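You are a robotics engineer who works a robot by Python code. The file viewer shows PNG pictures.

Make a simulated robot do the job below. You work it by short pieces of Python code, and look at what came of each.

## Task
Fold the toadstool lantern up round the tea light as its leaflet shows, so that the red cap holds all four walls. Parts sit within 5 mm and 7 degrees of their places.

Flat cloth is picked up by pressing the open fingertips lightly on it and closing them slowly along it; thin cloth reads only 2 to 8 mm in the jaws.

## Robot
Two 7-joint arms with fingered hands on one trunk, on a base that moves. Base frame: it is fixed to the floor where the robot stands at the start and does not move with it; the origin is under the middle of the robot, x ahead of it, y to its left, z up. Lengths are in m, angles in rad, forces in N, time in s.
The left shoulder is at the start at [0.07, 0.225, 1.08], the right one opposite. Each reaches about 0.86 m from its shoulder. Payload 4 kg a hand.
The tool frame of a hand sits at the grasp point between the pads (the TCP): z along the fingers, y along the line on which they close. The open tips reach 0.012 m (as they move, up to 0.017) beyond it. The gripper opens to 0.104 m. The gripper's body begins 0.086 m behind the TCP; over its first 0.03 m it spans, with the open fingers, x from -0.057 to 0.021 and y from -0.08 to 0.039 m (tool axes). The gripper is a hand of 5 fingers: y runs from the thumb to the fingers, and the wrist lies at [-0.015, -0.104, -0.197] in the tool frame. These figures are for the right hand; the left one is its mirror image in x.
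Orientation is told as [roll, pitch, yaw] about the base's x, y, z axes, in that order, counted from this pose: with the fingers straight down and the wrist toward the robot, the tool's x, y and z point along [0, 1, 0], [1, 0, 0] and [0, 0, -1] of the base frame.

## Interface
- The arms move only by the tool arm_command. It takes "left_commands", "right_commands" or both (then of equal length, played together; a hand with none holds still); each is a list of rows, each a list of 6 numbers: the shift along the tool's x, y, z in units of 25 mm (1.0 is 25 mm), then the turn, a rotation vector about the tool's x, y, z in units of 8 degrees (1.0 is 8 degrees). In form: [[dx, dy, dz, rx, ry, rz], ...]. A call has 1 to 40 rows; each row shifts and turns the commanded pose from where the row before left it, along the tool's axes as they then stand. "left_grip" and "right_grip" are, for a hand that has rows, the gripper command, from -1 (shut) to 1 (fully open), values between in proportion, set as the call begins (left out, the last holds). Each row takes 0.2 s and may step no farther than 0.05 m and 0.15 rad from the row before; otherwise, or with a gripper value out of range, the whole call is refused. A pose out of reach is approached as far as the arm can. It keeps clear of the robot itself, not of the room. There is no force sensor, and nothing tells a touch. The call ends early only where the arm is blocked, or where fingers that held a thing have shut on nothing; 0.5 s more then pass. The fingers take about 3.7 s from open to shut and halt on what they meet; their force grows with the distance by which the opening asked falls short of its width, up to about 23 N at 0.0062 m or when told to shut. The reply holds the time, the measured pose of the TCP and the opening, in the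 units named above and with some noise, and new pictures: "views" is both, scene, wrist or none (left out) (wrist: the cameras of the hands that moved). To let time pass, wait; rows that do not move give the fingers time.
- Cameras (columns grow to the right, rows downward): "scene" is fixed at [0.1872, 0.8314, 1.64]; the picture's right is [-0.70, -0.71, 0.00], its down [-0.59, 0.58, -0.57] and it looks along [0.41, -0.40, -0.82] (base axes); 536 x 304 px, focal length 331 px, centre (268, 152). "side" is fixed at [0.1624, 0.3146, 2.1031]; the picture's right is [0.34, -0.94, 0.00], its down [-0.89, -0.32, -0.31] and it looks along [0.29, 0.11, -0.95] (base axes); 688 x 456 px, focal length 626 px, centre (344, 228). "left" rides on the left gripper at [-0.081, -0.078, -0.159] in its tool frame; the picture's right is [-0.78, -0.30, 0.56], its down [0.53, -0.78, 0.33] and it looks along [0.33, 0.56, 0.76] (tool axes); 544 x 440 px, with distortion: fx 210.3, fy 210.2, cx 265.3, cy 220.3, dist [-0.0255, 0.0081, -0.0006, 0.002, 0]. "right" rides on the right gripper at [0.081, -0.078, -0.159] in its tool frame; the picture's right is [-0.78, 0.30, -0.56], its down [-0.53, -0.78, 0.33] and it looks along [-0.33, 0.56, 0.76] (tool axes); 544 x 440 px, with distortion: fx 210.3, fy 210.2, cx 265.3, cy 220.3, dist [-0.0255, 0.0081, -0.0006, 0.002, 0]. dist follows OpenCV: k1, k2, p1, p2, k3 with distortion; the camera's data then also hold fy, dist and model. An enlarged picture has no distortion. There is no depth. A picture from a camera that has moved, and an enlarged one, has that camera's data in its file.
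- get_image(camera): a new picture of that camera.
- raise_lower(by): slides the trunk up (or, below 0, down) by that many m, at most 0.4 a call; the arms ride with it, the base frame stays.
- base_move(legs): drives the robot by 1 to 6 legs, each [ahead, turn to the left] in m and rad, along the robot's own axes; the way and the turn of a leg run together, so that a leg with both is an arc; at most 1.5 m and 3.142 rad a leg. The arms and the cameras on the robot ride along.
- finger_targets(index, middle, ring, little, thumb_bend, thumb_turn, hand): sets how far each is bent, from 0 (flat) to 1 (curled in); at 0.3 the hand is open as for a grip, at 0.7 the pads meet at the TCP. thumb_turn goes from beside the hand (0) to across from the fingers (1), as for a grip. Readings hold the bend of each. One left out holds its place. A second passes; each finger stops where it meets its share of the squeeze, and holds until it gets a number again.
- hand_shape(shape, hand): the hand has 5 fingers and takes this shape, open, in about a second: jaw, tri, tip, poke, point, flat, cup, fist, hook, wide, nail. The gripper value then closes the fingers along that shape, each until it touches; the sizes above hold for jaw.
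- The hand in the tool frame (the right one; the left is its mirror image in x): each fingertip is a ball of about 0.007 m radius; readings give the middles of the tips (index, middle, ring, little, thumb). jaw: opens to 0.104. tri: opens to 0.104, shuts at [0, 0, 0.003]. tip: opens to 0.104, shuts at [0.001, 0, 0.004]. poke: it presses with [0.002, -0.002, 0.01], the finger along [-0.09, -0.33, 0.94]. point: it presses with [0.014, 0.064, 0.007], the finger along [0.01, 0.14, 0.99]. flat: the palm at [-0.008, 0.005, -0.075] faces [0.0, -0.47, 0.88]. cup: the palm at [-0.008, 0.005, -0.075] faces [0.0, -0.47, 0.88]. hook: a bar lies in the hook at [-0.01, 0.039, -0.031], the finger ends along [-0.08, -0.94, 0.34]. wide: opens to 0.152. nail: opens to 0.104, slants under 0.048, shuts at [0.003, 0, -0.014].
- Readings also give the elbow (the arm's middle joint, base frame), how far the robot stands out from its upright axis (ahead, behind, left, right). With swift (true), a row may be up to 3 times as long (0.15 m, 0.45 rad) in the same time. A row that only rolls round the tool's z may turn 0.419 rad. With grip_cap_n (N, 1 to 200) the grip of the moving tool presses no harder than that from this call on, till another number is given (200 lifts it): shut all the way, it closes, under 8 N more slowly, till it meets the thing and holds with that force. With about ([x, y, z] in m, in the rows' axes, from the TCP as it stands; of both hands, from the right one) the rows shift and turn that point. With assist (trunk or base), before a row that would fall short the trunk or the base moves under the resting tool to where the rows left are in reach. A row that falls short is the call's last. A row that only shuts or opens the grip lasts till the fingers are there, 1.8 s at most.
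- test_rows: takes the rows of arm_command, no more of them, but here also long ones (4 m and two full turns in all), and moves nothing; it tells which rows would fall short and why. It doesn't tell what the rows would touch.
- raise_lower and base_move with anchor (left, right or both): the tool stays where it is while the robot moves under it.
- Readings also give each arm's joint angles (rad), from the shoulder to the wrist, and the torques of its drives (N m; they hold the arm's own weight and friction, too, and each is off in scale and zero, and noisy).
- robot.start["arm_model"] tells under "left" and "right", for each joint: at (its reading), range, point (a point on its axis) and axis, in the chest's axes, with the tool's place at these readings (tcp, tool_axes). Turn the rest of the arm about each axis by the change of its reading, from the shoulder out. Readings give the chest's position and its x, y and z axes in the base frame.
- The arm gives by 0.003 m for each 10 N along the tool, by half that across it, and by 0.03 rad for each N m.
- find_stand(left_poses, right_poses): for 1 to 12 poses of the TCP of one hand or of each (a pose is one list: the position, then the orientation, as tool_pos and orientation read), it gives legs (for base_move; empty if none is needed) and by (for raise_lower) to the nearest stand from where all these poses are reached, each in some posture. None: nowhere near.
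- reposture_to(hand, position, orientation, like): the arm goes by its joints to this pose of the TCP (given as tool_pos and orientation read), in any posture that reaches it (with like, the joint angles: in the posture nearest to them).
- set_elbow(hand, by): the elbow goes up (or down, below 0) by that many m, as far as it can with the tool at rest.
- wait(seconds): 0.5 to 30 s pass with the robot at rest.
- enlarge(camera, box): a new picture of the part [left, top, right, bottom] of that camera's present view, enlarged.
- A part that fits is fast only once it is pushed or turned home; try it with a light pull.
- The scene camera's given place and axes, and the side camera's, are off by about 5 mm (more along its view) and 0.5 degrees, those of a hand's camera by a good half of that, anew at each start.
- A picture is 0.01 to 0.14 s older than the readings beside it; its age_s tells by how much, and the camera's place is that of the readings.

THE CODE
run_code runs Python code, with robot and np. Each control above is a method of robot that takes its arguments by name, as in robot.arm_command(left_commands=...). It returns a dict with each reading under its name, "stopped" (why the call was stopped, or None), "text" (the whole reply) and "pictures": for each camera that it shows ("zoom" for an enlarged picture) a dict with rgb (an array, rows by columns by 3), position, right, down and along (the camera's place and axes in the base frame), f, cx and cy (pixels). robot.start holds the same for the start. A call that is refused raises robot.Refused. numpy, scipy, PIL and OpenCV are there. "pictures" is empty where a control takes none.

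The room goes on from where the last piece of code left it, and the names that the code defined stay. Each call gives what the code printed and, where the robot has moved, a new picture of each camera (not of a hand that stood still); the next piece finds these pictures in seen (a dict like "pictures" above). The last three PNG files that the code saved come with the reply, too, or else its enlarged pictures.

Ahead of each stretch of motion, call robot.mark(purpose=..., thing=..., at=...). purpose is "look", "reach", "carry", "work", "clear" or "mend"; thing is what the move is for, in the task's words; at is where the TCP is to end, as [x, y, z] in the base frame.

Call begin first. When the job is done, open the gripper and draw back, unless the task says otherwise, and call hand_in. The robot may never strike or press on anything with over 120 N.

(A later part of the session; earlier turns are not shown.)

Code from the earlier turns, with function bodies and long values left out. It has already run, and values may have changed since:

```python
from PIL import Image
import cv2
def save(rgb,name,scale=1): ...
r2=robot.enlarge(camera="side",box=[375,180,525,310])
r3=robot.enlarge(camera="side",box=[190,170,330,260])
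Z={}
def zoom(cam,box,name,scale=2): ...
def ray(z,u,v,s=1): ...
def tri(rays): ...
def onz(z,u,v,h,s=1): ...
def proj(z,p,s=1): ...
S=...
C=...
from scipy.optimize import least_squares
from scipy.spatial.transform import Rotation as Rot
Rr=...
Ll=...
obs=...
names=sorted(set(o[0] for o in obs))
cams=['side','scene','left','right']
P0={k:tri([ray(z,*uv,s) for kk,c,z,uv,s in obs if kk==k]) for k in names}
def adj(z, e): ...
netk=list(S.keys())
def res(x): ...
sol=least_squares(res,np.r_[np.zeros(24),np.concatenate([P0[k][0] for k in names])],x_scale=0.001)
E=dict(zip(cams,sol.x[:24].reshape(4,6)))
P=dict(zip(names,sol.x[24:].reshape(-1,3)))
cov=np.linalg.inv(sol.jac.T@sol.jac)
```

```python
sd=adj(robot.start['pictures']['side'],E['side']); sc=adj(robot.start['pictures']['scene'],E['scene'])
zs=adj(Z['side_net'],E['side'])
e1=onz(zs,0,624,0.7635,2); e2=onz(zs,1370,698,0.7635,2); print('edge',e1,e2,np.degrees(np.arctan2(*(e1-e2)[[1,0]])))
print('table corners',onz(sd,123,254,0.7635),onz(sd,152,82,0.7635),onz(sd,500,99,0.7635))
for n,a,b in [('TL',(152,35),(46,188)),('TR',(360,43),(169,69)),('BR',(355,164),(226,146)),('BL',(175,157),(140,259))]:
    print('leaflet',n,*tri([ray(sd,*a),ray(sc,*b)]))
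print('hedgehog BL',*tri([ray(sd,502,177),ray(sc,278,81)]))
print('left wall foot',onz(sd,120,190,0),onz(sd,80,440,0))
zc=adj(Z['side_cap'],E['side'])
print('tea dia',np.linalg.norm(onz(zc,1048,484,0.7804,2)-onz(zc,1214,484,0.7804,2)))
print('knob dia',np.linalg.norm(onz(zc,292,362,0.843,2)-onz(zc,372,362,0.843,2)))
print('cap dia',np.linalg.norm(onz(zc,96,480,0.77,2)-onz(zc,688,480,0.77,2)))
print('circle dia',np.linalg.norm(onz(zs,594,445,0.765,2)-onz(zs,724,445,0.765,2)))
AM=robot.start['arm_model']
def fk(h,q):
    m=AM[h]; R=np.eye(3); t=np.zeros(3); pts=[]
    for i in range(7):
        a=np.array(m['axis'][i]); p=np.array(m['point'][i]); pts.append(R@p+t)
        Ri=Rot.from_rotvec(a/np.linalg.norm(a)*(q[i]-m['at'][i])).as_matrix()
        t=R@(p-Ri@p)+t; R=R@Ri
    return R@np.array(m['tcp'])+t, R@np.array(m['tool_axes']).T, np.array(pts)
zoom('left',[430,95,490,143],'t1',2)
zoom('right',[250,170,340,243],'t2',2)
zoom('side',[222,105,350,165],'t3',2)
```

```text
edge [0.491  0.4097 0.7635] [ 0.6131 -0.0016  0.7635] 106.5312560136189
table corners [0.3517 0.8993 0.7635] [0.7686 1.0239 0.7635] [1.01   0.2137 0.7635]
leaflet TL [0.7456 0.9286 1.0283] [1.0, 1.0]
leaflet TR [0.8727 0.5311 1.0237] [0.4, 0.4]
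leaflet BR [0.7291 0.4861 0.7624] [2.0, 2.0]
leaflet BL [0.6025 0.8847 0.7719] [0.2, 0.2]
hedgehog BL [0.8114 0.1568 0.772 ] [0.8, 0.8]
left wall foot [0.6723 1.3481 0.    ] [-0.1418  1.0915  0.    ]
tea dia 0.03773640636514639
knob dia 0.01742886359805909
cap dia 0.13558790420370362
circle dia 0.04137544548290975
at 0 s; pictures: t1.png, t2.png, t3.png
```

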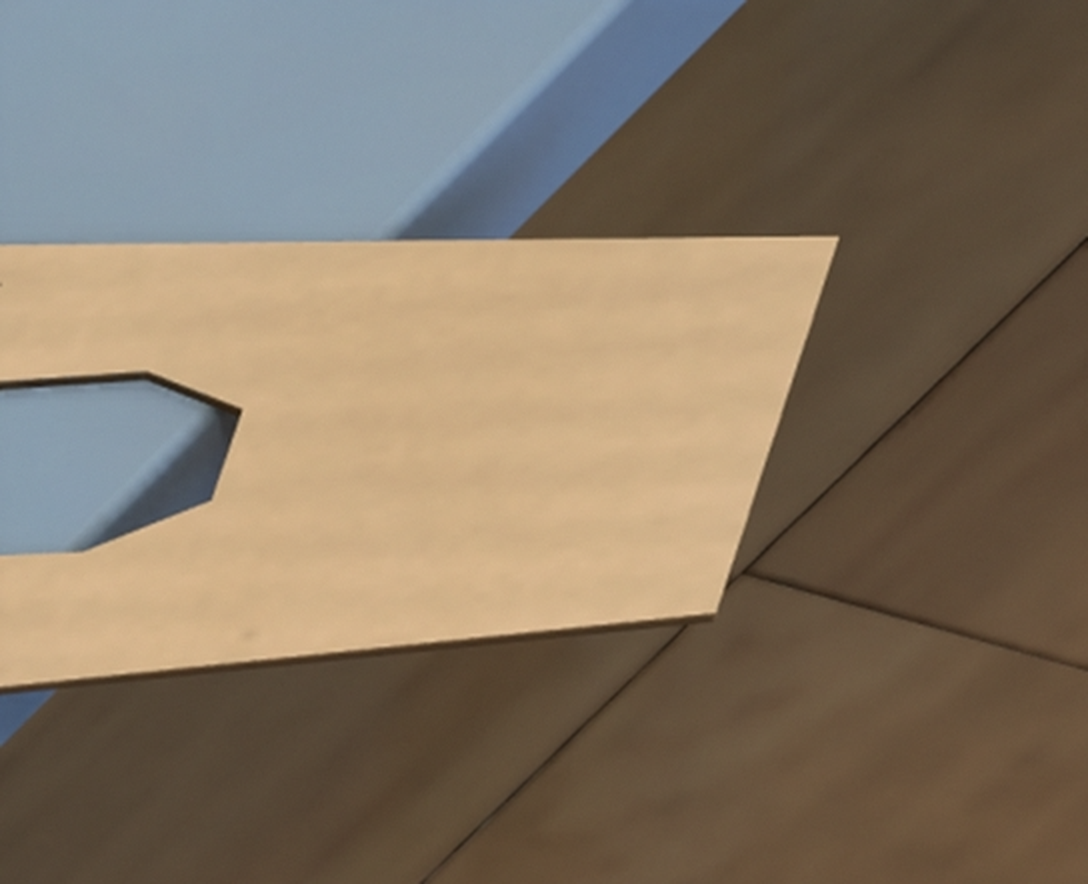

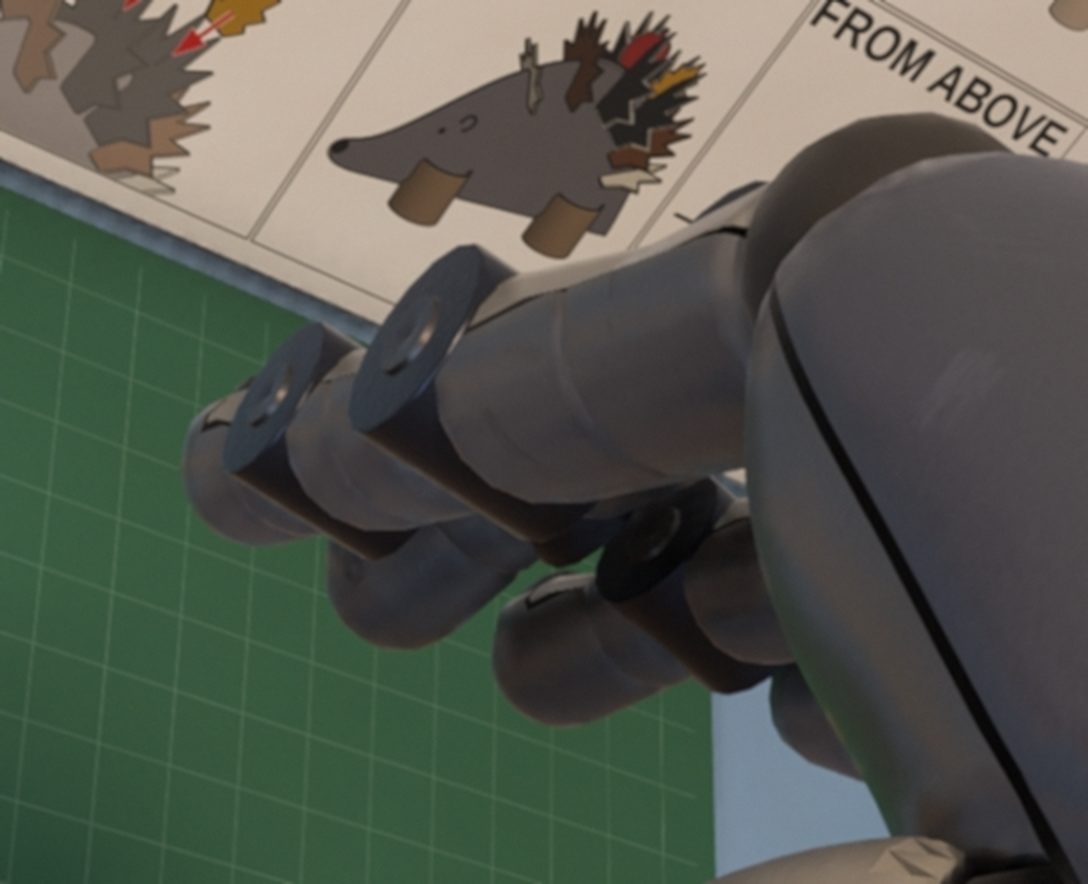

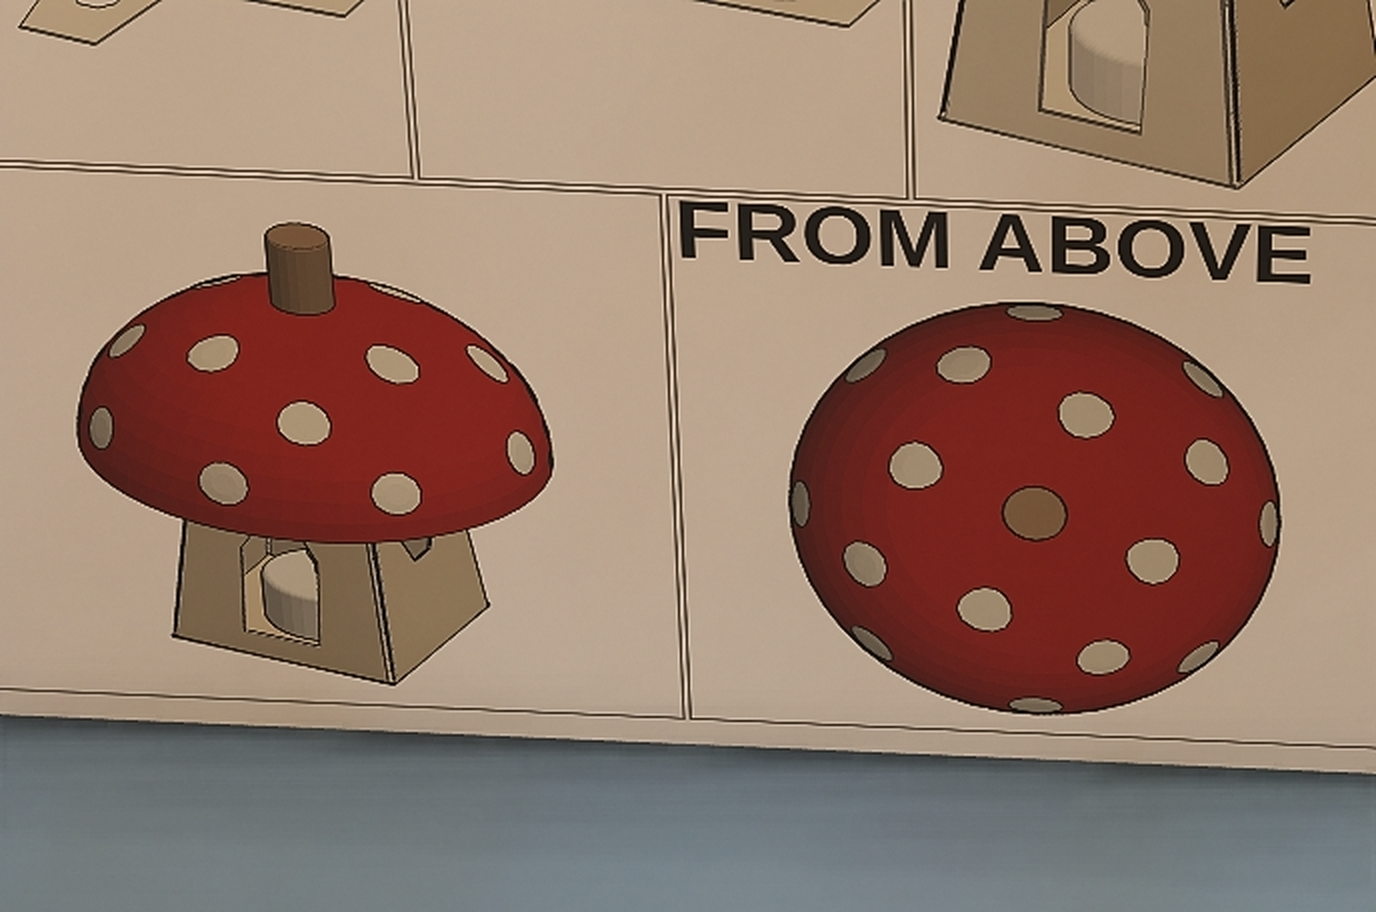

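```python
print('t1 f',Z['t1']['f'])
zt=adj(Z['t1'],E['left']); a=onz(zt,400,646,0.765,2); print([ (t,proj(zt,a-[0,0,t],2)) for t in (0,0.001,0.002)])
R0=np.array([[0,1,0],[1,0,0],[0,0,-1.]]).T
def Rof(o): return Rot.from_euler('xyz',o).as_matrix()@R0
def ori(R): return Rot.from_matrix(R@R0.T).as_euler('xyz')
def Rd(r,p,y): return Rof(np.radians([r,p,y]))
CEN=np.array([0.6163,0.2317,0.7635]); AU=41.2
def frame():
    global U,V,W
    U=np.array([np.cos(np.radians(AU)),np.sin(np.radians(AU)),0]); V=np.array([-U[1],U[0],0]); W=np.array([0,0,1.])
frame()
def L(u,v,w): return CEN+(u*U+v*V+w*W)/1000
def Linv(p): d=(np.array(p)-CEN)*1000; return np.array([d@U,d@V,d@W])
def ik(h,p,R,q0,chest,Rc):
    pc=Rc.T@(p-chest); Rt=Rc.T@R; rg=np.array(AM[h]['range'])
    def f(q):
        pp,RR,_=fk(h,q); return np.r_[(pp-pc)*100,Rot.from_matrix(RR@Rt.T).as_rotvec()*20,(q-q0)*0.3,(q-rg.mean(1))/(rg[:,1]-rg[:,0])*0.3]
    s=least_squares(f,np.clip(q0,rg[:,0]+1e-3,rg[:,1]-1e-3),bounds=(rg[:,0],rg[:,1])); pp,RR,pts=fk(h,s.x)
    return s.x,np.linalg.norm(pp-pc),Rc@pts[3]+chest
RP=[(L(-100,0,-10),Rd(0,-30,AU)),(L(30,0,100),Rd(0,-30,AU)),(L(115,0,-5),Rd(0,6,AU)),(L(-30,0,90),Rd(0,30,AU)),(L(-35,0,90),Rd(0,-50,AU))]
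LP=[(np.array([0.5624,0.5461,0.78]),Rd(0,0,-20)),(L(0,0,15),Rd(0,0,AU-90)),(L(0,100,15),Rd(0,-25,AU-90)),(L(0,-115,-5),Rd(0,6,AU-90)),(L(0,30,90),Rd(0,30,AU-90)),(np.array([0.511,0.709,0.835]),Rd(0,0,10)),(L(0,0,190),Rd(0,0,-20))]
for d,t,by in [(0.14,0.33,0),(0.17,0.33,0.1)]:
    ch=np.array([d*np.sin(t)/t,d*(1-np.cos(t))/t,1.08+by]); Rc=Rot.from_euler('z',t).as_matrix(); print(d,t,by)
    for h,PS in (('right',RP),('left',LP)):
        q=np.array(AM[h]['at'])
        for p,R in PS:
            q,e,el=ik(h,p,R,q,ch,Rc); print(' ',h,q.round(2),round(e,4),el.round(2))
print(robot.find_stand(left_poses=[list(p)+list(ori(R)) for p,R in LP],right_poses=[list(p)+list(ori(R)) for p,R in RP])['text'])
```

```text
t1 f 1866.9
[(0, (np.float64(399.3161397874628), np.float64(646.5171842003454))), (0.001, (np.float64(398.1232332563741), np.float64(652.7067683665937))), (0.002, (np.float64(396.93485255777296), np.float64(658.8728695353229)))]
0.14 0.33 0
  right [ 1.85 -0.19 -2.57  2.23 -2.86  1.54 -0.5 ] 0.0124 [0.55 0.   1.15]
  right [ 2.1  -0.   -2.45  2.   -2.86  1.03 -0.69] 0.0011 [ 0.55 -0.06  1.23]
  right [ 1.59 -0.01 -2.01  1.11 -1.82  0.81 -2.2 ] 0.0002 [ 0.58 -0.04  1.08]
  right [ 1.79  0.17 -1.87  1.48 -1.43  1.26 -2.25] 0.0 [ 0.59 -0.1   1.14]
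  right [ 2.05 -0.29 -2.57  2.2  -2.86  1.7  -0.36] 0.0149 [0.51 0.02 1.21]
  left [ 0.5   0.64 -0.02  1.53  1.03 -1.5  -0.61] 0.0001 [0.2  0.49 0.86]
  left [ 0.61  0.25 -0.5   1.73  0.88 -1.56 -0.46] 0.0 [0.3  0.39 0.83]
  left [ 0.2   0.4  -0.06  1.9   1.31 -1.35 -0.86] 0.0 [0.16 0.41 0.79]
  left [ 0.78 -0.06 -0.61  1.31  0.67 -1.5  -0.47] 0.0 [0.37 0.31 0.86]
  left [ 1.03  0.2  -0.78  1.56  0.96 -2.01 -0.22] 0.0 [0.38 0.4  0.92]
  left [ 0.57  0.86  0.07  1.34  0.97 -1.42 -0.37] 0.0 [0.17 0.54 0.91]
  left [ 0.96  0.21 -0.52  1.92  0.78 -1.89  0.26] 0.0001 [0.37 0.4  0.91]
0.17 0.33 0.1
  right [ 1.51 -0.21 -2.57  2.01 -2.86  1.62 -0.62] 0.0221 [0.58 0.02 1.14]
  right [ 1.9  -0.21 -2.57  1.92 -2.86  1.2  -0.55] 0.0061 [0.57 0.01 1.27]
  right [ 1.48 -0.1  -2.23  1.06 -1.92  0.63 -1.97] 0.0002 [ 0.6  -0.01  1.14]
  right [ 1.71  0.1  -2.07  1.53 -1.52  1.03 -2.12] 0.0 [ 0.62 -0.07  1.22]
  right [ 1.71 -0.32 -2.57  2.04 -2.86  1.82 -0.47] 0.0256 [0.56 0.05 1.21]
  left [ 0.28  0.6   0.01  1.49  1.02 -1.31 -0.74] 0.0001 [0.19 0.47 0.92]
  left [ 0.38  0.25 -0.49  1.7   0.78 -1.39 -0.61] 0.0 [0.27 0.37 0.89]
  left [ 0.01  0.37 -0.06  1.79  1.33 -1.22 -1.13] 0.0 [0.14 0.38 0.87]
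  left [ 0.56 -0.08 -0.57  1.29  0.54 -1.36 -0.59] 0.0 [0.35 0.29 0.91]
  left [ 0.67  0.12 -0.62  1.65  0.59 -2.   -0.41] 0.0 [0.36 0.36 0.93]
  left [ 0.37  0.63  0.36  1.34  0.78 -1.38 -0.58] 0.0 [0.2  0.49 0.94]
  left [ 0.56  0.07 -0.39  2.06  0.45 -1.87 -0.  ] 0.0001 [0.34 0.34 0.91]
legs: [[0.0, 0.588], [0.2704, 0.0], [0.0, -0.588]]
by: 0.0
at 0 s; pictures: scene, side
```

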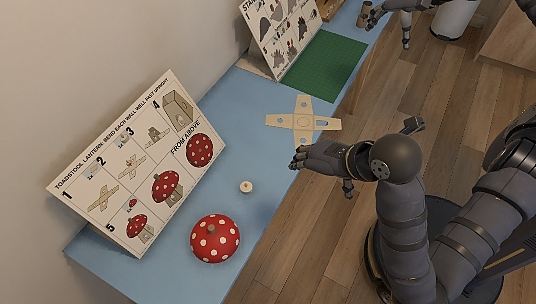

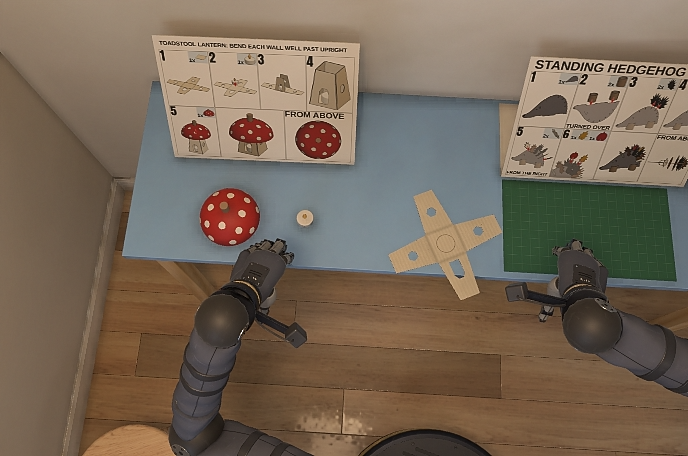

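```python
qn=np.array([0.6,0.4,-0.5,1.6,0.9,-1.4,-0.3])
for d,t,by in [(0.14,0.33,0),(0.16,0.33,0.08),(0.16,0.40,0.08)]:
    ch=np.array([d*np.sin(t)/t,d*(1-np.cos(t))/t,1.08+by]); Rc=Rot.from_euler('z',t).as_matrix(); print(d,t,by)
    for p,R in RP:
        q,e,el=ik('right',p,R,qn,ch,Rc); print(' ',q.round(2),round(e,4),el.round(2))
print(ik('right',np.array([0.5046,0.0606,1.0815]),R0,np.array([1.96,0.15,-1.39,1.6,1.3,-1.7,1.4]),np.array([0,0,1.08]),np.eye(3)))
```

```text
0.14 0.33 0
  [-0.27 -0.02 -0.53  2.24 -0.23 -0.85  0.06] 0.0001 [ 0.2  -0.17  0.76]
  [ 0.4  -0.03 -0.65  2.01 -0.13 -1.23  0.33] 0.0 [ 0.41 -0.1   0.78]
  [ 0.9  -0.15 -0.75  1.11  0.31 -1.37  0.38] 0.0 [ 0.51 -0.02  0.89]
  [ 1.06  0.01 -0.87  1.48  0.81 -2.01  0.65] 0.0001 [ 0.55 -0.06  0.93]
  [-0.21 -0.24 -0.45  2.2  -0.06 -0.59 -0.25] 0.0001 [ 0.2  -0.1   0.76]
0.16 0.33 0.08
  [-0.47 -0.18 -0.38  2.06 -0.04 -0.51 -0.31] 0.0001 [ 0.15 -0.14  0.86]
  [ 0.16 -0.06 -0.62  1.95 -0.23 -0.98  0.26] 0.0001 [ 0.35 -0.11  0.84]
  [ 0.77 -0.15 -0.77  1.06  0.23 -1.22  0.38] 0.0001 [ 0.5  -0.03  0.94]
  [ 0.79 -0.05 -0.78  1.52  0.51 -1.98  0.52] 0.0 [ 0.52 -0.06  0.94]
  [-0.36 -0.23 -0.39  2.05  0.21 -0.31 -0.55] 0.0001 [ 0.18 -0.12  0.85]
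0.16 0.4 0.08
  [-0.52 -0.19 -0.31  2.1  -0.   -0.49 -0.34] 0.0001 [ 0.15 -0.14  0.87]
  [ 0.12 -0.02 -0.55  2.02 -0.23 -0.99  0.26] 0.0001 [ 0.35 -0.11  0.83]
  [ 0.72 -0.06 -0.73  1.18  0.22 -1.27  0.4 ] 0.0 [ 0.5  -0.03  0.92]
  [ 0.76  0.04 -0.74  1.61  0.53 -2.01  0.56] 0.0 [ 0.53 -0.06  0.93]
  [-0.4  -0.23 -0.33  2.1   0.23 -0.3  -0.55] 0.0001 [ 0.18 -0.12  0.86]
(array([ 1.9473,  0.1496, -1.3781,  1.6174,  1.3086, -1.7294,  1.4211]), np.float64(5.531490324242637e-06), array([ 0.3746, -0.2551,  1.2046]))
at 0 s; pictures: none, as the robot has not moved
```

```python
robot.mark(purpose="reach",thing="tea light",at=[0.5624,0.5461,0.777])
r=robot.base_move(legs=[[0.15,0.37]]); print(r['text'])
```

```text
time: 1.9
left_tool_pos: [0.289, 0.6219, 1.0521]
left_orientation: [0.0, 0.001, 0.369]
left_grip_width: 0.1035
left_shape: jaw
left_bend: [0.3, 0.3, 0.3, 0.3, 0.3, 0.97]
left_fingertips: [[-0.0062, 0.0579, 0.0027], [0.0111, 0.059, 0.0042], [0.0284, 0.0604, -0.0003], [0.0428, 0.0568, -0.0192], [0.0001, -0.0587, 0.0019]]
left_joint angles: [-0.026, 1.237, 0.993, 2.002, 1.447, -1.939, 0.157]
left_joint torques: [4.41, 14.23, 3.28, 2.35, -0.26, 0.63, 0.01]
left_elbow: [0.0239, 0.5594, 0.9906]
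right_tool_pos: [0.5945, 0.267, 1.0806]
right_orientation: [-0.003, 0.001, 0.371]
right_grip_width: 0.1037
right_shape: jaw
right_bend: [0.3, 0.3, 0.3, 0.3, 0.3, 0.97]
right_fingertips: [[0.0064, 0.058, 0.0035], [-0.0111, 0.0586, 0.0038], [-0.0278, 0.0585, 0.0003], [-0.0432, 0.0569, -0.0191], [-0.0005, -0.0592, 0.0016]]
right_joint angles: [1.96, 0.15, -1.393, 1.614, -1.819, 1.717, -1.717]
right_joint torques: [16.98, -1.18, 8.12, -2.38, -0.7, 0.17, 0.0]
right_elbow: [0.5878, -0.0752, 1.2071]
trunk travel left (down, up): [-0.575, 0.365]
robot x, y, heading: [0.1455, 0.0261, 0.371]
stands out: [0.582, 0.27, 0.605, 0.314]
chest position: [0.1452, 0.0285, 1.0806]
chest axes: [[0.9321, 0.3623, -0.0008], [-0.3623, 0.9321, -0.0009], [0.0004, 0.0011, 1.0]]
at 2 s; pictures: scene, right, left, side
```

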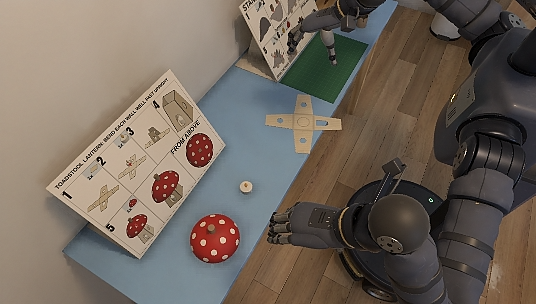

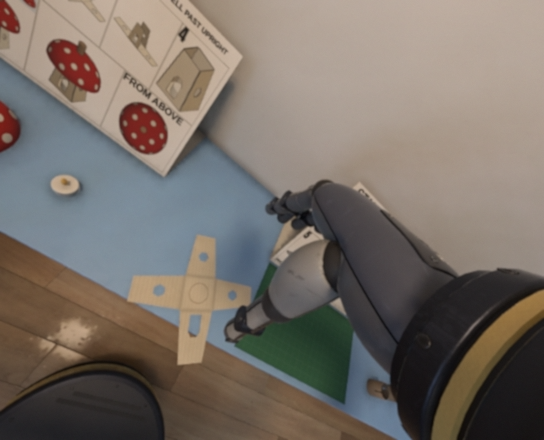

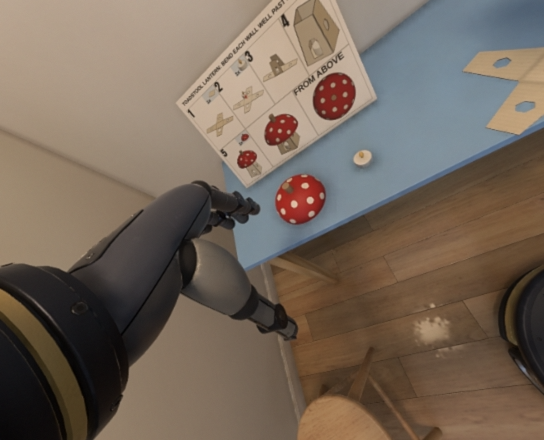

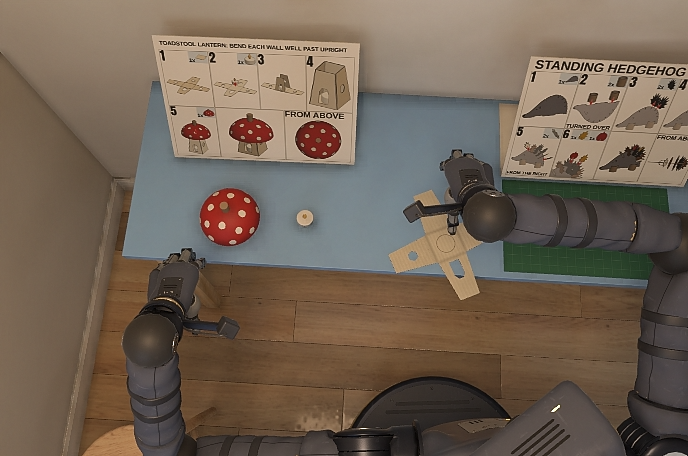

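```python
from scipy.spatial.transform import Slerp
from scipy.interpolate import CubicSpline, PchipInterpolator
def meas(n=6):
    rs=[robot.get_image(camera='scene') for _ in range(n)]; out={}
    for h in('left','right'):
        out[h]=(np.mean([r[h+'_tool_pos'] for r in rs],0),Rot.from_matrix([Rof(r[h+'_orientation']) for r in rs]).mean().as_matrix())
        out[h+'_tq']=np.mean([r[h+'_joint torques'] for r in rs],0); out[h+'_q']=np.mean([r[h+'_joint angles'] for r in rs],0)
        out[h+'_tips']=np.mean([r[h+'_fingertips'] for r in rs],0)
    out['r']=rs[-1]
    return out
g=robot.get_image(camera='scene'); print(g.keys(), g['text'])
```

```text
dict_keys(['stopped', 'text', 'taken', 'pictures']) taken
at 2 s; pictures: none, as the robot has not moved
```

```python
last=r
for i in range(3):
    g=robot.get_image(camera='left')['pictures']['left']; print({k:v for k,v in g.items() if k!='rgb'})
CMD={h:(np.array(last[h+'_tool_pos']),Rof(last[h+'_orientation'])) for h in('left','right')}
def rows_of(h,poses,start=None):
    p,R=start or CMD[h]; rows=[]
    for p2,R2 in poses:
        rows.append([float(x) for x in np.r_[R.T@(p2-p)/0.025,np.degrees(Rot.from_matrix(R.T@R2).as_rotvec())/8]]); p,R=p2,R2
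    return rows
def path(h,wps,step=0.03,rstep=0.11,n=None,start=None,ease=True):
    wps=[start or CMD[h]]+list(wps)
    Ps=np.array([w[0] for w in wps]); Rs=Rot.from_matrix([w[1] for w in wps])
    d=[max(np.linalg.norm(Ps[i+1]-Ps[i])/step,(Rs[i].inv()*Rs[i+1]).magnitude()/rstep,1e-3) for i in range(len(wps)-1)]
    t=np.r_[0,np.cumsum(d)]
    if n is None: n=max(1,int(np.ceil(t[-1]*(1.2 if ease else 1))))
    s=np.arange(1,n+1)/n
    if ease: s=0.5*s+0.5*(3*s**2-2*s**3)
    tt=np.clip(s*t[-1],0,t[-1])
    return list(zip(PchipInterpolator(t,Ps)(tt),Slerp(t,Rs)(tt).as_matrix()))
def report(r,hs):
    print('t',r['time'],'stopped',r['stopped'])
    for h in hs:
        p=np.array(r[h+'_tool_pos']); R=Rof(r[h+'_orientation'])
        print(h,'pos',p,'ori',np.degrees(r[h+'_orientation']).round(1),'err mm',((p-CMD[h][0])*1000).round(1),'rot err',np.degrees(Rot.from_matrix(R@CMD[h][1].T).as_rotvec()).round(2),'w',r[h+'_grip_width'])
        print('  q',r[h+'_joint angles'],'tq',r[h+'_joint torques'],'elbow',r[h+'_elbow'])
        print('  tips',r[h+'_fingertips'],'bend',r[h+'_bend'])
        print('  index/thumb in lantern frame',Linv(p+R@r[h+'_fingertips'][0]).round(1),Linv(p+R@r[h+'_fingertips'][4]).round(1))
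    ex=[l for l in r['text'].split('\n') if not l.startswith(('left_','right_','time','trunk','robot x','stands','chest'))]
    if ex: print(ex)
def go(left=None,right=None,**kw):
    global last
    a={}; ps={'left':left,'right':right}; hs=[h for h in ps if ps[h]]
    n=max(len(ps[h]) for h in hs)
    for h in hs: ps[h]=list(ps[h])+[ps[h][-1]]*(n-len(ps[h])); a[h+'_commands']=rows_of(h,ps[h])
    last=robot.arm_command(**a,**kw)
    for h in hs: CMD[h]=ps[h][-1]
    report(last,hs); return last
def test(left=None,right=None):
    a={}; ps={'left':left,'right':right}; hs=[h for h in ps if ps[h]]
    n=max(len(ps[h]) for h in hs)
    for h in hs: a[h+'_commands']=rows_of(h,list(ps[h])+[ps[h][-1]]*(n-len(ps[h])))
    t=robot.test_rows(**a); print(n,'rows:',t['text']); return t
def gv(w): return float(2*w/0.104-1)
TEA=np.array([0.5624,0.5461,0.7635]); Rt=Rd(0,0,-10)
pl=path('left',[(TEA+[-0.04,0.011,0.13],Rd(0,0,-5)),(TEA+[0,0,0.06],Rt)])
t=test(left=pl); print(t.keys())
```

```text
{'position': array([0.2455, 0.5173, 1.2103]), 'right': array([ 0.0049, -0.8312, -0.5558]), 'down': array([-0.9176,  0.2172, -0.333 ]), 'along': array([ 0.3976,  0.5117, -0.7616]), 'f': 210.3, 'cx': 265.3, 'cy': 220.3, 'fy': 210.2, 'dist': array([-0.0255,  0.0081, -0.0006,  0.002 ,  0.    ]), 'model': 'radial', 'age_s': 0.029}
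{'position': array([0.2455, 0.5173, 1.2103]), 'right': array([ 0.0049, -0.8312, -0.5558]), 'down': array([-0.9176,  0.2172, -0.333 ]), 'along': array([ 0.3976,  0.5117, -0.7616]), 'f': 210.3, 'cx': 265.3, 'cy': 220.3, 'fy': 210.2, 'dist': array([-0.0255,  0.0081, -0.0006,  0.002 ,  0.    ]), 'model': 'radial', 'age_s': 0.029}
{'position': array([0.2455, 0.5173, 1.2103]), 'right': array([ 0.0049, -0.8312, -0.5558]), 'down': array([-0.9176,  0.2172, -0.333 ]), 'along': array([ 0.3976,  0.5117, -0.7616]), 'f': 210.3, 'cx': 265.3, 'cy': 220.3, 'fy': 210.2, 'dist': array([-0.0255,  0.0081, -0.0006,  0.002 ,  0.    ]), 'model': 'radial', 'age_s': 0.029}
15 rows: every row is in reach
left fingertips at the last pose, as now bent (base frame): [[0.619, 0.53, 0.821], [0.623, 0.546, 0.82], [0.627, 0.563, 0.824], [0.626, 0.578, 0.843], [0.505, 0.556, 0.822]]
dict_keys(['stopped', 'text', 'every row is in reach', 'left fingertips at the last pose, as now bent (base frame)', 'pictures'])
at 2 s; pictures: scene, side
```

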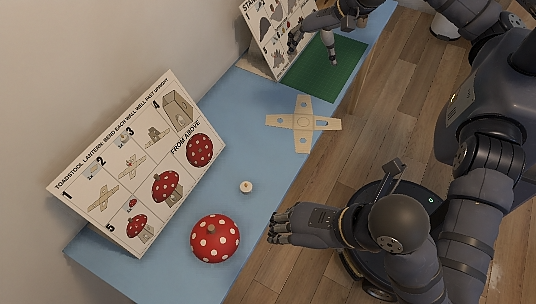

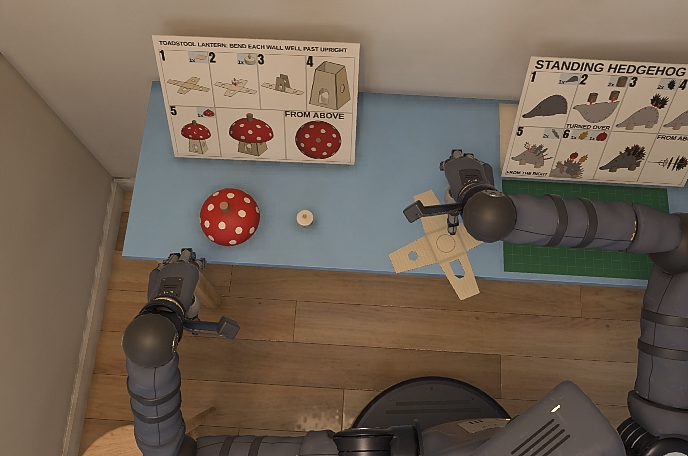

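```python
zoom('left',[270,135,385,230],'left_cap2',2)
zoom('right',[115,228,270,372],'right_net2',2)
robot.mark(purpose="reach",thing="tea light",at=[0.5624,0.5461,0.777])
last=robot.hand_shape(shape='tri',hand='left')
go(left=pl,left_grip=gv(0.058))
zoom('left',[215,190,345,300],'left_tea',2)
```

```text
t 6.4 stopped None
left pos [0.562  0.5468 0.8255] ori [-0.2 -0.3 -9.9] err mm [-0.4  0.7  2. ] rot err [-0.28 -0.24  0.09] w 0.058
  q [-1.019, 2.131, 0.602, 1.653, 2.014, -0.44, -0.237] tq [14.74, 5.35, 5.85, 0.03, -0.21, 0.63, 0.06] elbow [0.1842, 0.5768, 1.1633]
  tips [[-0.0086, 0.036, 0.0039], [0.0089, 0.0362, 0.0034], [0.0254, -0.0066, -0.055], [0.0362, -0.0079, -0.0626], [0.0002, -0.0369, 0.003]] bend [0.47, 0.48, 0.95, 0.96, 0.48, 1.0]
  index/thumb in lantern frame [182.6 239.4  58.3] [143.7 301.7  58.8]
["left joints allow a turn about the tool's z of: [0.698, 0.0]"]
at 6 s; pictures: scene, left, side, left_cap2.png, right_net2.png, left_tea.png
```

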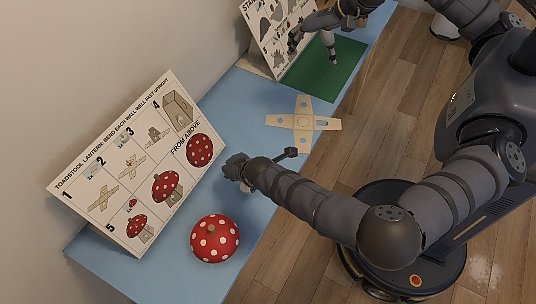

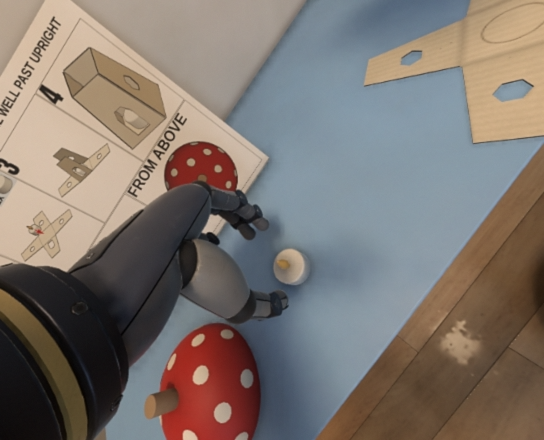

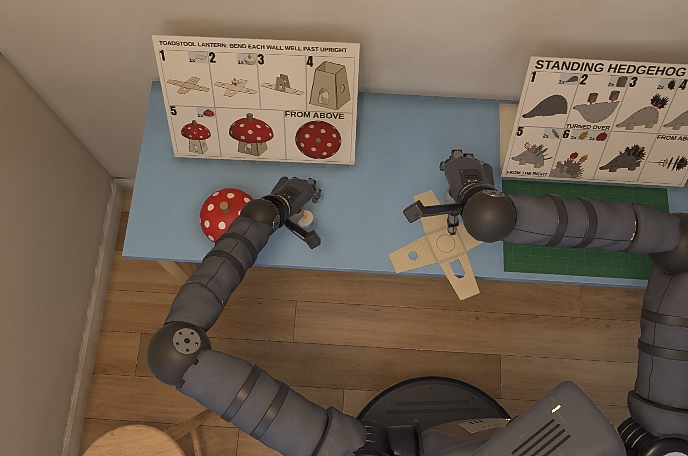

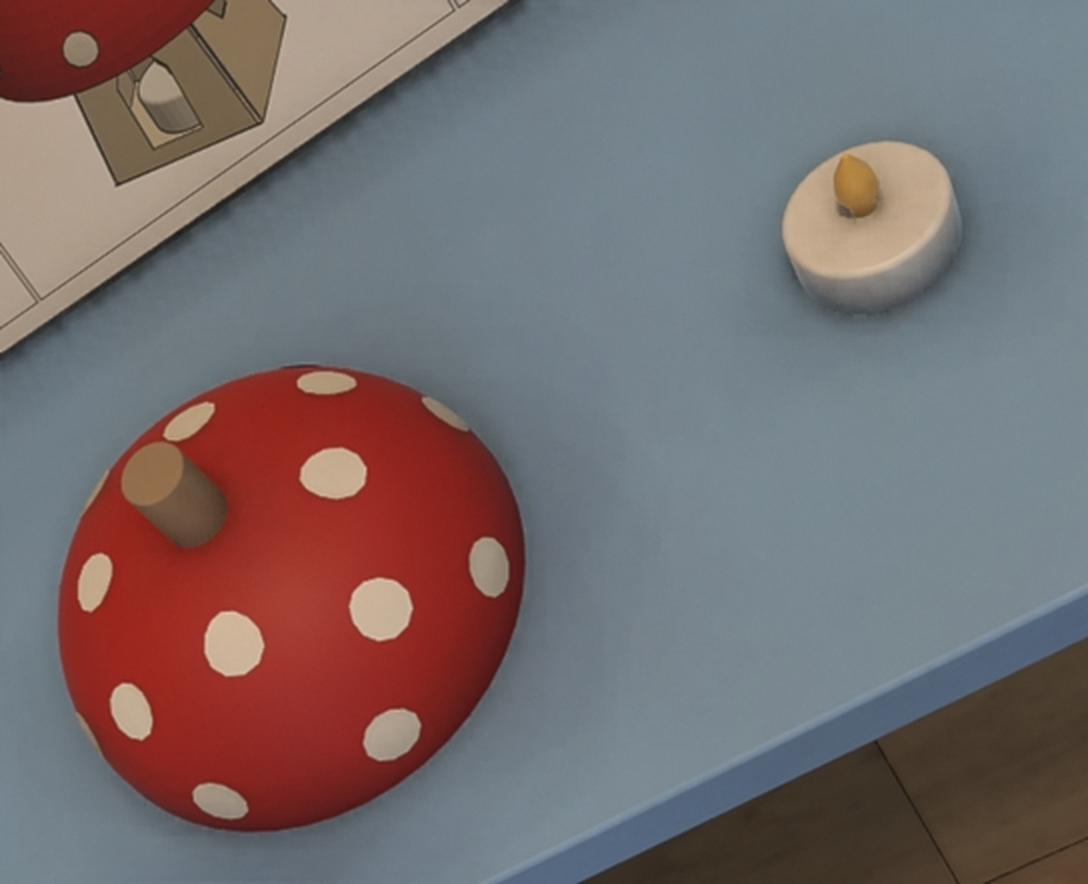

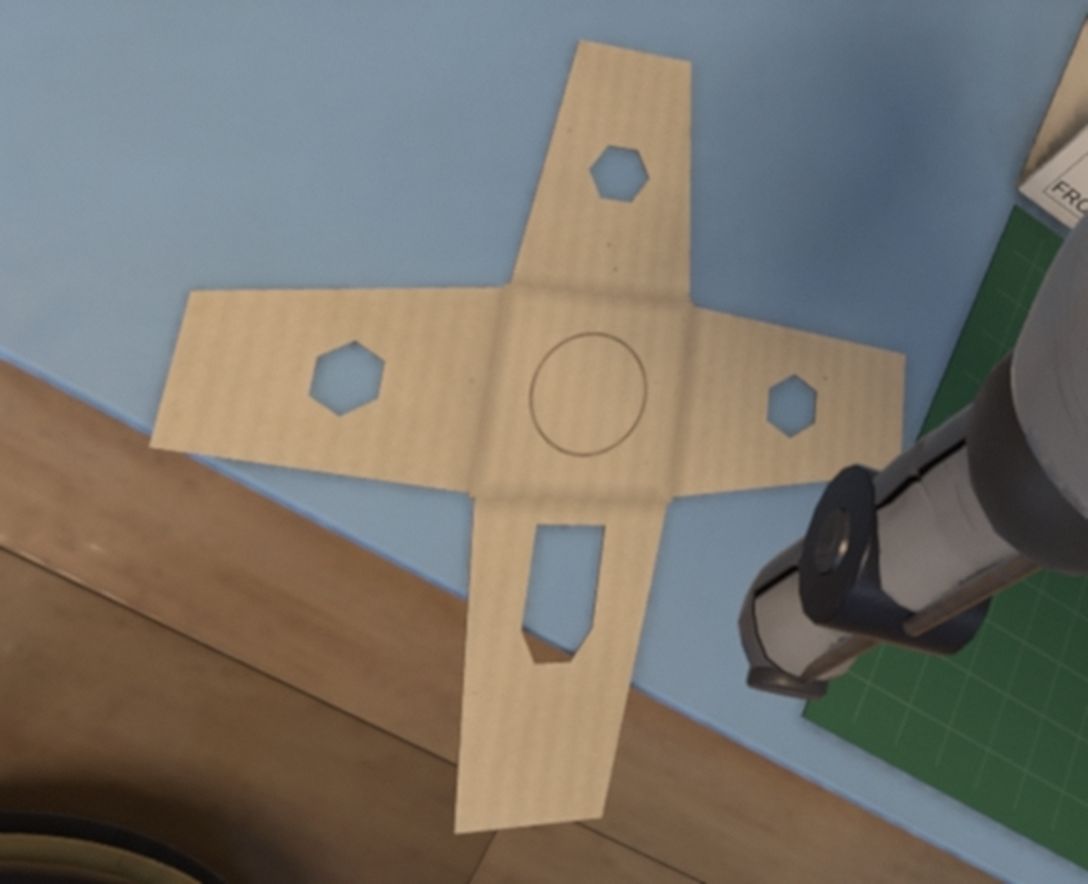

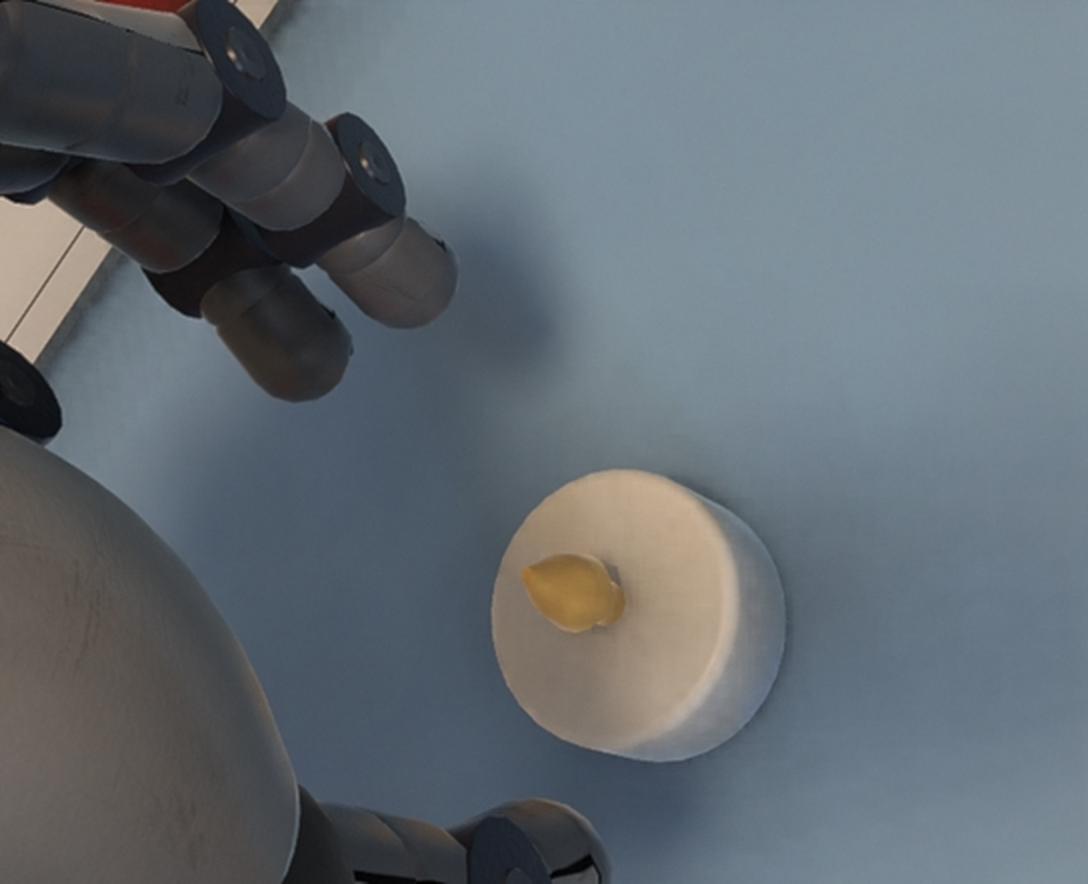

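```python
zoom('left',[355,0,544,153],'left_net3',2)
zoom('left',[125,315,280,440],'left_cap3',2)
print(last['text'])
```

```text
time: 6.4
left_tool_pos: [0.562, 0.5468, 0.8255]
left_orientation: [-0.004, -0.005, -0.173]
left_grip_width: 0.058
left_shape: tri
left_bend: [0.47, 0.48, 0.95, 0.96, 0.48, 1.0]
left_fingertips: [[-0.0086, 0.036, 0.0039], [0.0089, 0.0362, 0.0034], [0.0254, -0.0066, -0.055], [0.0362, -0.0079, -0.0626], [0.0002, -0.0369, 0.003]]
left_joint angles: [-1.019, 2.131, 0.602, 1.653, 2.014, -0.44, -0.237]
left_joint torques: [14.74, 5.35, 5.85, 0.03, -0.21, 0.63, 0.06]
left_elbow: [0.1842, 0.5768, 1.1633]
right_tool_pos: [0.5951, 0.2677, 1.0823]
right_orientation: [0.0, 0.002, 0.37]
right_grip_width: 0.1037
right_shape: jaw
right_bend: [0.3, 0.3, 0.3, 0.3, 0.3, 0.97]
right_fingertips: [[0.0064, 0.058, 0.0035], [-0.0111, 0.0586, 0.0038], [-0.0278, 0.0585, 0.0003], [-0.0432, 0.0569, -0.0191], [-0.0005, -0.0592, 0.0016]]
right_joint angles: [1.96, 0.15, -1.393, 1.614, -1.819, 1.717, -1.717]
right_joint torques: [16.72, -0.77, 8.18, -2.24, -0.71, 0.16, 0.02]
right_elbow: [0.5878, -0.0752, 1.2071]
left joints allow a turn about the tool's z of: [0.698, 0.0]
trunk travel left (down, up): [-0.575, 0.365]
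robot x, y, heading: [0.1455, 0.0261, 0.372]
stands out: [0.644, 0.27, 0.575, 0.315]
chest position: [0.146, 0.0274, 1.0798]
chest axes: [[0.9318, 0.3629, 0.0001], [-0.3629, 0.9318, 0.0], [-0.0001, 0.0, 1.0]]
at 6 s; pictures: left_net3.png, left_cap3.png
```

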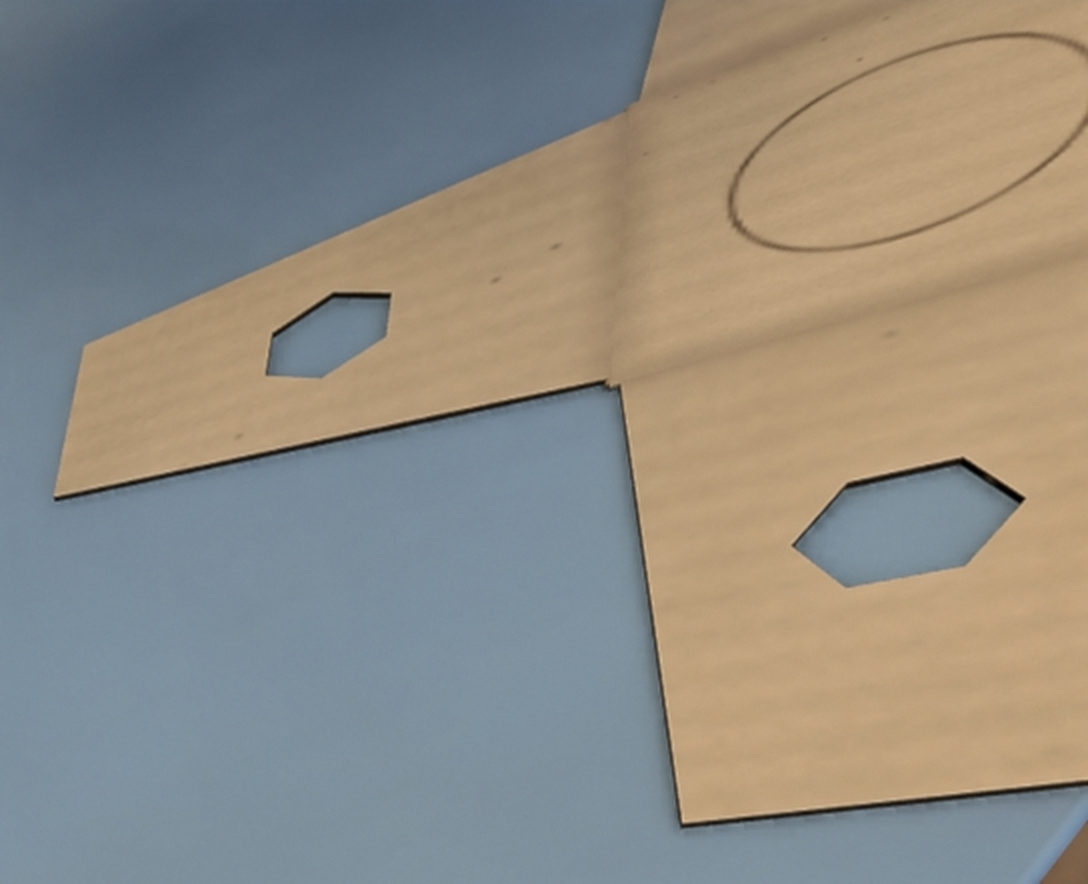

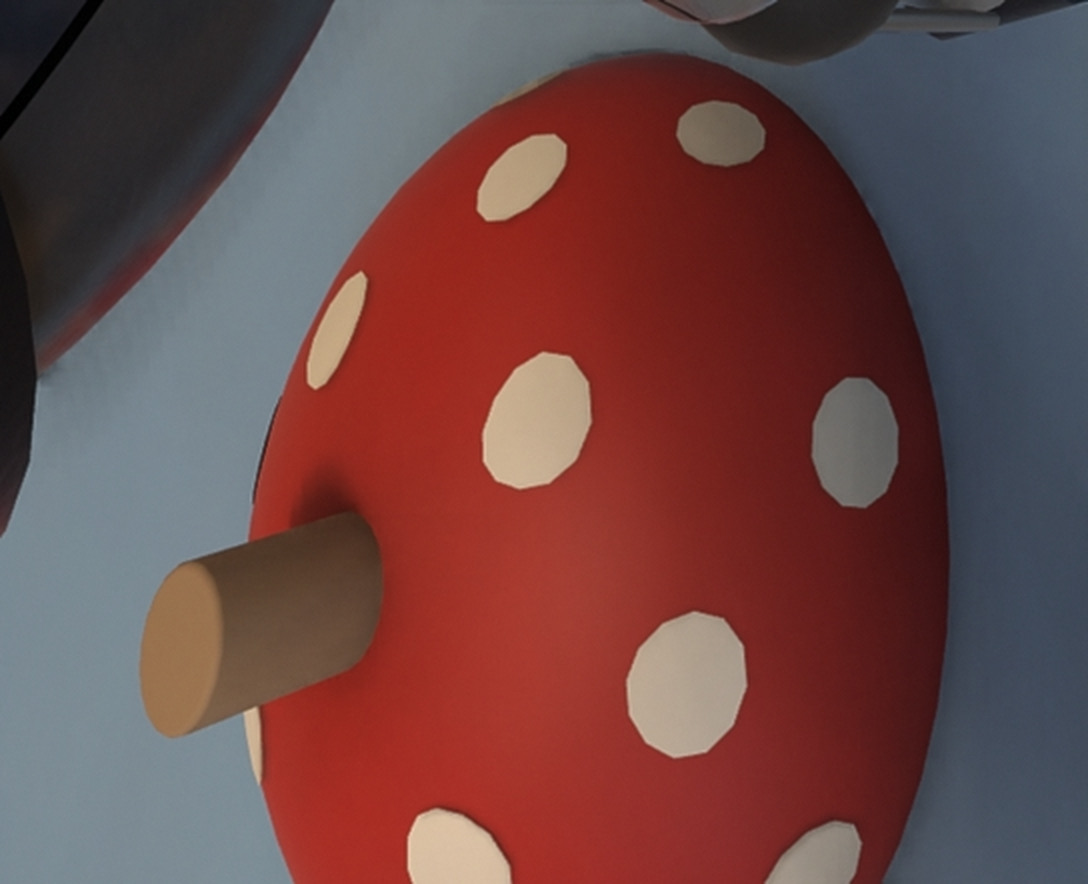

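```python
def addobs(cam,name,d,s=2):
    for k,uv in d.items(): obs.append((k,cam,Z[name],uv,s))
addobs('left','left_cap2',{'knob':(153,474),'tea':(867,209),'flame':(845,155)})
addobs('right','right_net2',{'bl':(580,40),'br':(691,62),'rb':(905,354),'dr':(603,817),'dl':(455,833),'lf':(149,446),'lb':(190,292),'BL':(510,286),'BR':(692,303),'FR':(671,499),'FL':(472,495),'c':(589,393)})
addobs('left','left_tea',{'tea':(614,610),'flame':(525,574)})
addobs('left','left_net3',{'bl':(54,496),'br':(84,346),'lb':(681,823),'BL':(612,383),'BR':(632,104)})
addobs('left','left_cap3',{'knob':(181,648)})
def bundle():
    global E,P,VE
    views=sorted(set((c,tuple(z['position'])) for k,c,z,uv,s in obs if c in('left','right')))
    nv=len(views); npt=len(names)
    def res(x):
        E=dict(zip(cams,x[:24].reshape(4,6))); P=dict(zip(names,x[24:24+3*npt].reshape(-1,3))); VE=dict(zip(views,x[24+3*npt:].reshape(-1,6)))
        r=[]; cache={}
        for k,c,z,uv,s in obs:
            if id(z) not in cache: cache[id(z)]=adj(z,E[c]+VE.get((c,tuple(z['position'])),0))
            r+=list((np.array(proj(cache[id(z)],P[k],s))-uv)/1.5)
        for c in cams:
            f=1 if c in('side','scene') else 0.6
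            r+=list(E[c][:3]/(np.array([.003,.003,.005])*f))+list(E[c][3:]/(0.005*f))
        for v in views: r+=list(VE[v][:3]/0.0006)+list(VE[v][3:]/0.0015)
        zs=np.array([P[k][2] for k in netk]); r+=list((zs-zs.mean())/0.0002)
        return np.array(r)
    s=least_squares(res,np.r_[np.concatenate([E[c] for c in cams]),np.concatenate([P[k] for k in names]),np.zeros(6*nv)],x_scale=0.001,loss='soft_l1')
    x=s.x; E=dict(zip(cams,x[:24].reshape(4,6))); P=dict(zip(names,x[24:24+3*npt].reshape(-1,3))); VE=dict(zip(views,x[24+3*npt:].reshape(-1,6)))
    print(s.cost,np.sqrt(np.diag(np.linalg.inv(s.jac.T@s.jac)))[24:27]); print(E)
    for k in ('c','tea','flame','knob'): print(k,P[k])
    for a,b in [('bl','br'),('rb','rf'),('dr','dl'),('lf','lb')]:
        v=(P[a]+P[b])/2-P['c']; print(a,round(np.linalg.norm(v),4),round(np.degrees(np.arctan2(v[1],v[0])),2))
bundle()
```

```text
25.867148000683716 [0.0018 0.0014 0.0027]
{'side': array([ 0.0006, -0.0002, -0.0048, -0.0014,  0.0034,  0.0014]), 'scene': array([ 0.0007, -0.0013, -0.0036, -0.0042,  0.0022, -0.0011]), 'left': array([ 0.0013,  0.0002, -0.0002, -0.0001, -0.0022, -0.0017]), 'right': array([ 0.0003, -0.0003,  0.004 ,  0.0001, -0.0003,  0.0003])}
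c [0.619  0.2309 0.7618]
tea [0.5641 0.5468 0.7774]
flame [0.5651 0.5472 0.7989]
knob [0.5127 0.7106 0.8403]
bl 0.1301 41.09
rb 0.13 -48.66
dr 0.1297 -138.75
lf 0.1299 131.11
at 6 s; pictures: none, as the robot has not moved
```

```python
def tips(h,r=None):
    r=r or last; return np.array(r[h+'_tool_pos'])+np.array(r[h+'_fingertips'])@Rof(r[h+'_orientation']).T
def zoomat(cam,p,half,name,scale=2):
    z=robot.get_image(camera=cam)['pictures'][cam]; H,Wd=z['rgb'].shape[:2]
    u,v=proj(z,p); d=(np.array(p)-z['position'])@z['along']; hh=half*z['f']/d; hw=hh*Wd/H
    hw=min(hw,Wd/2); hh=min(hh,H/2); u=np.clip(u,hw,Wd-hw); v=np.clip(v,hh,H-hh)
    zz=zoom(cam,[int(u-hw),int(v-hh),int(u+hw),int(v+hh)],name,scale); zz['cam']=cam; return zz
def overlay(name,balls=(),lines=(),s=2,rad=0.007,gain=1.0):
    z=Z[name]; za=adj(z,E[z['cam']]); im=cv2.resize(np.clip(np.asarray(z['rgb'])*gain,0,255).astype(np.uint8),None,fx=s,fy=s,interpolation=cv2.INTER_CUBIC)
    for p in balls:
        u,v=proj(za,p,s); d=(p-za['position'])@za['along']
        if d>0.02: cv2.circle(im,(int(u*16),int(v*16)),int(rad*z['f']*s/d*16),(0,255,0),1,cv2.LINE_AA,4)
    for ln in lines:
        pts=np.array([proj(za,p,s) for p in ln]); cv2.polylines(im,[(pts*16).astype(np.int32)],False,(255,0,0),1,cv2.LINE_AA,4)
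    Image.fromarray(im).save(name+'.png')
zoomat('left',last['left_tool_pos'],0.05,'o1'); overlay('o1',tips('left')[[0,1,4]],gain=1.5)
zoomat('right',last['right_tool_pos'],0.07,'o2'); overlay('o2',tips('right'),gain=1.5)
zoomat('right',last['left_tool_pos'],0.06,'o3'); overlay('o3',tips('left')[[0,1,4]],gain=1.5)
```

```text
at 6 s; pictures: o1.png, o2.png, o3.png
```

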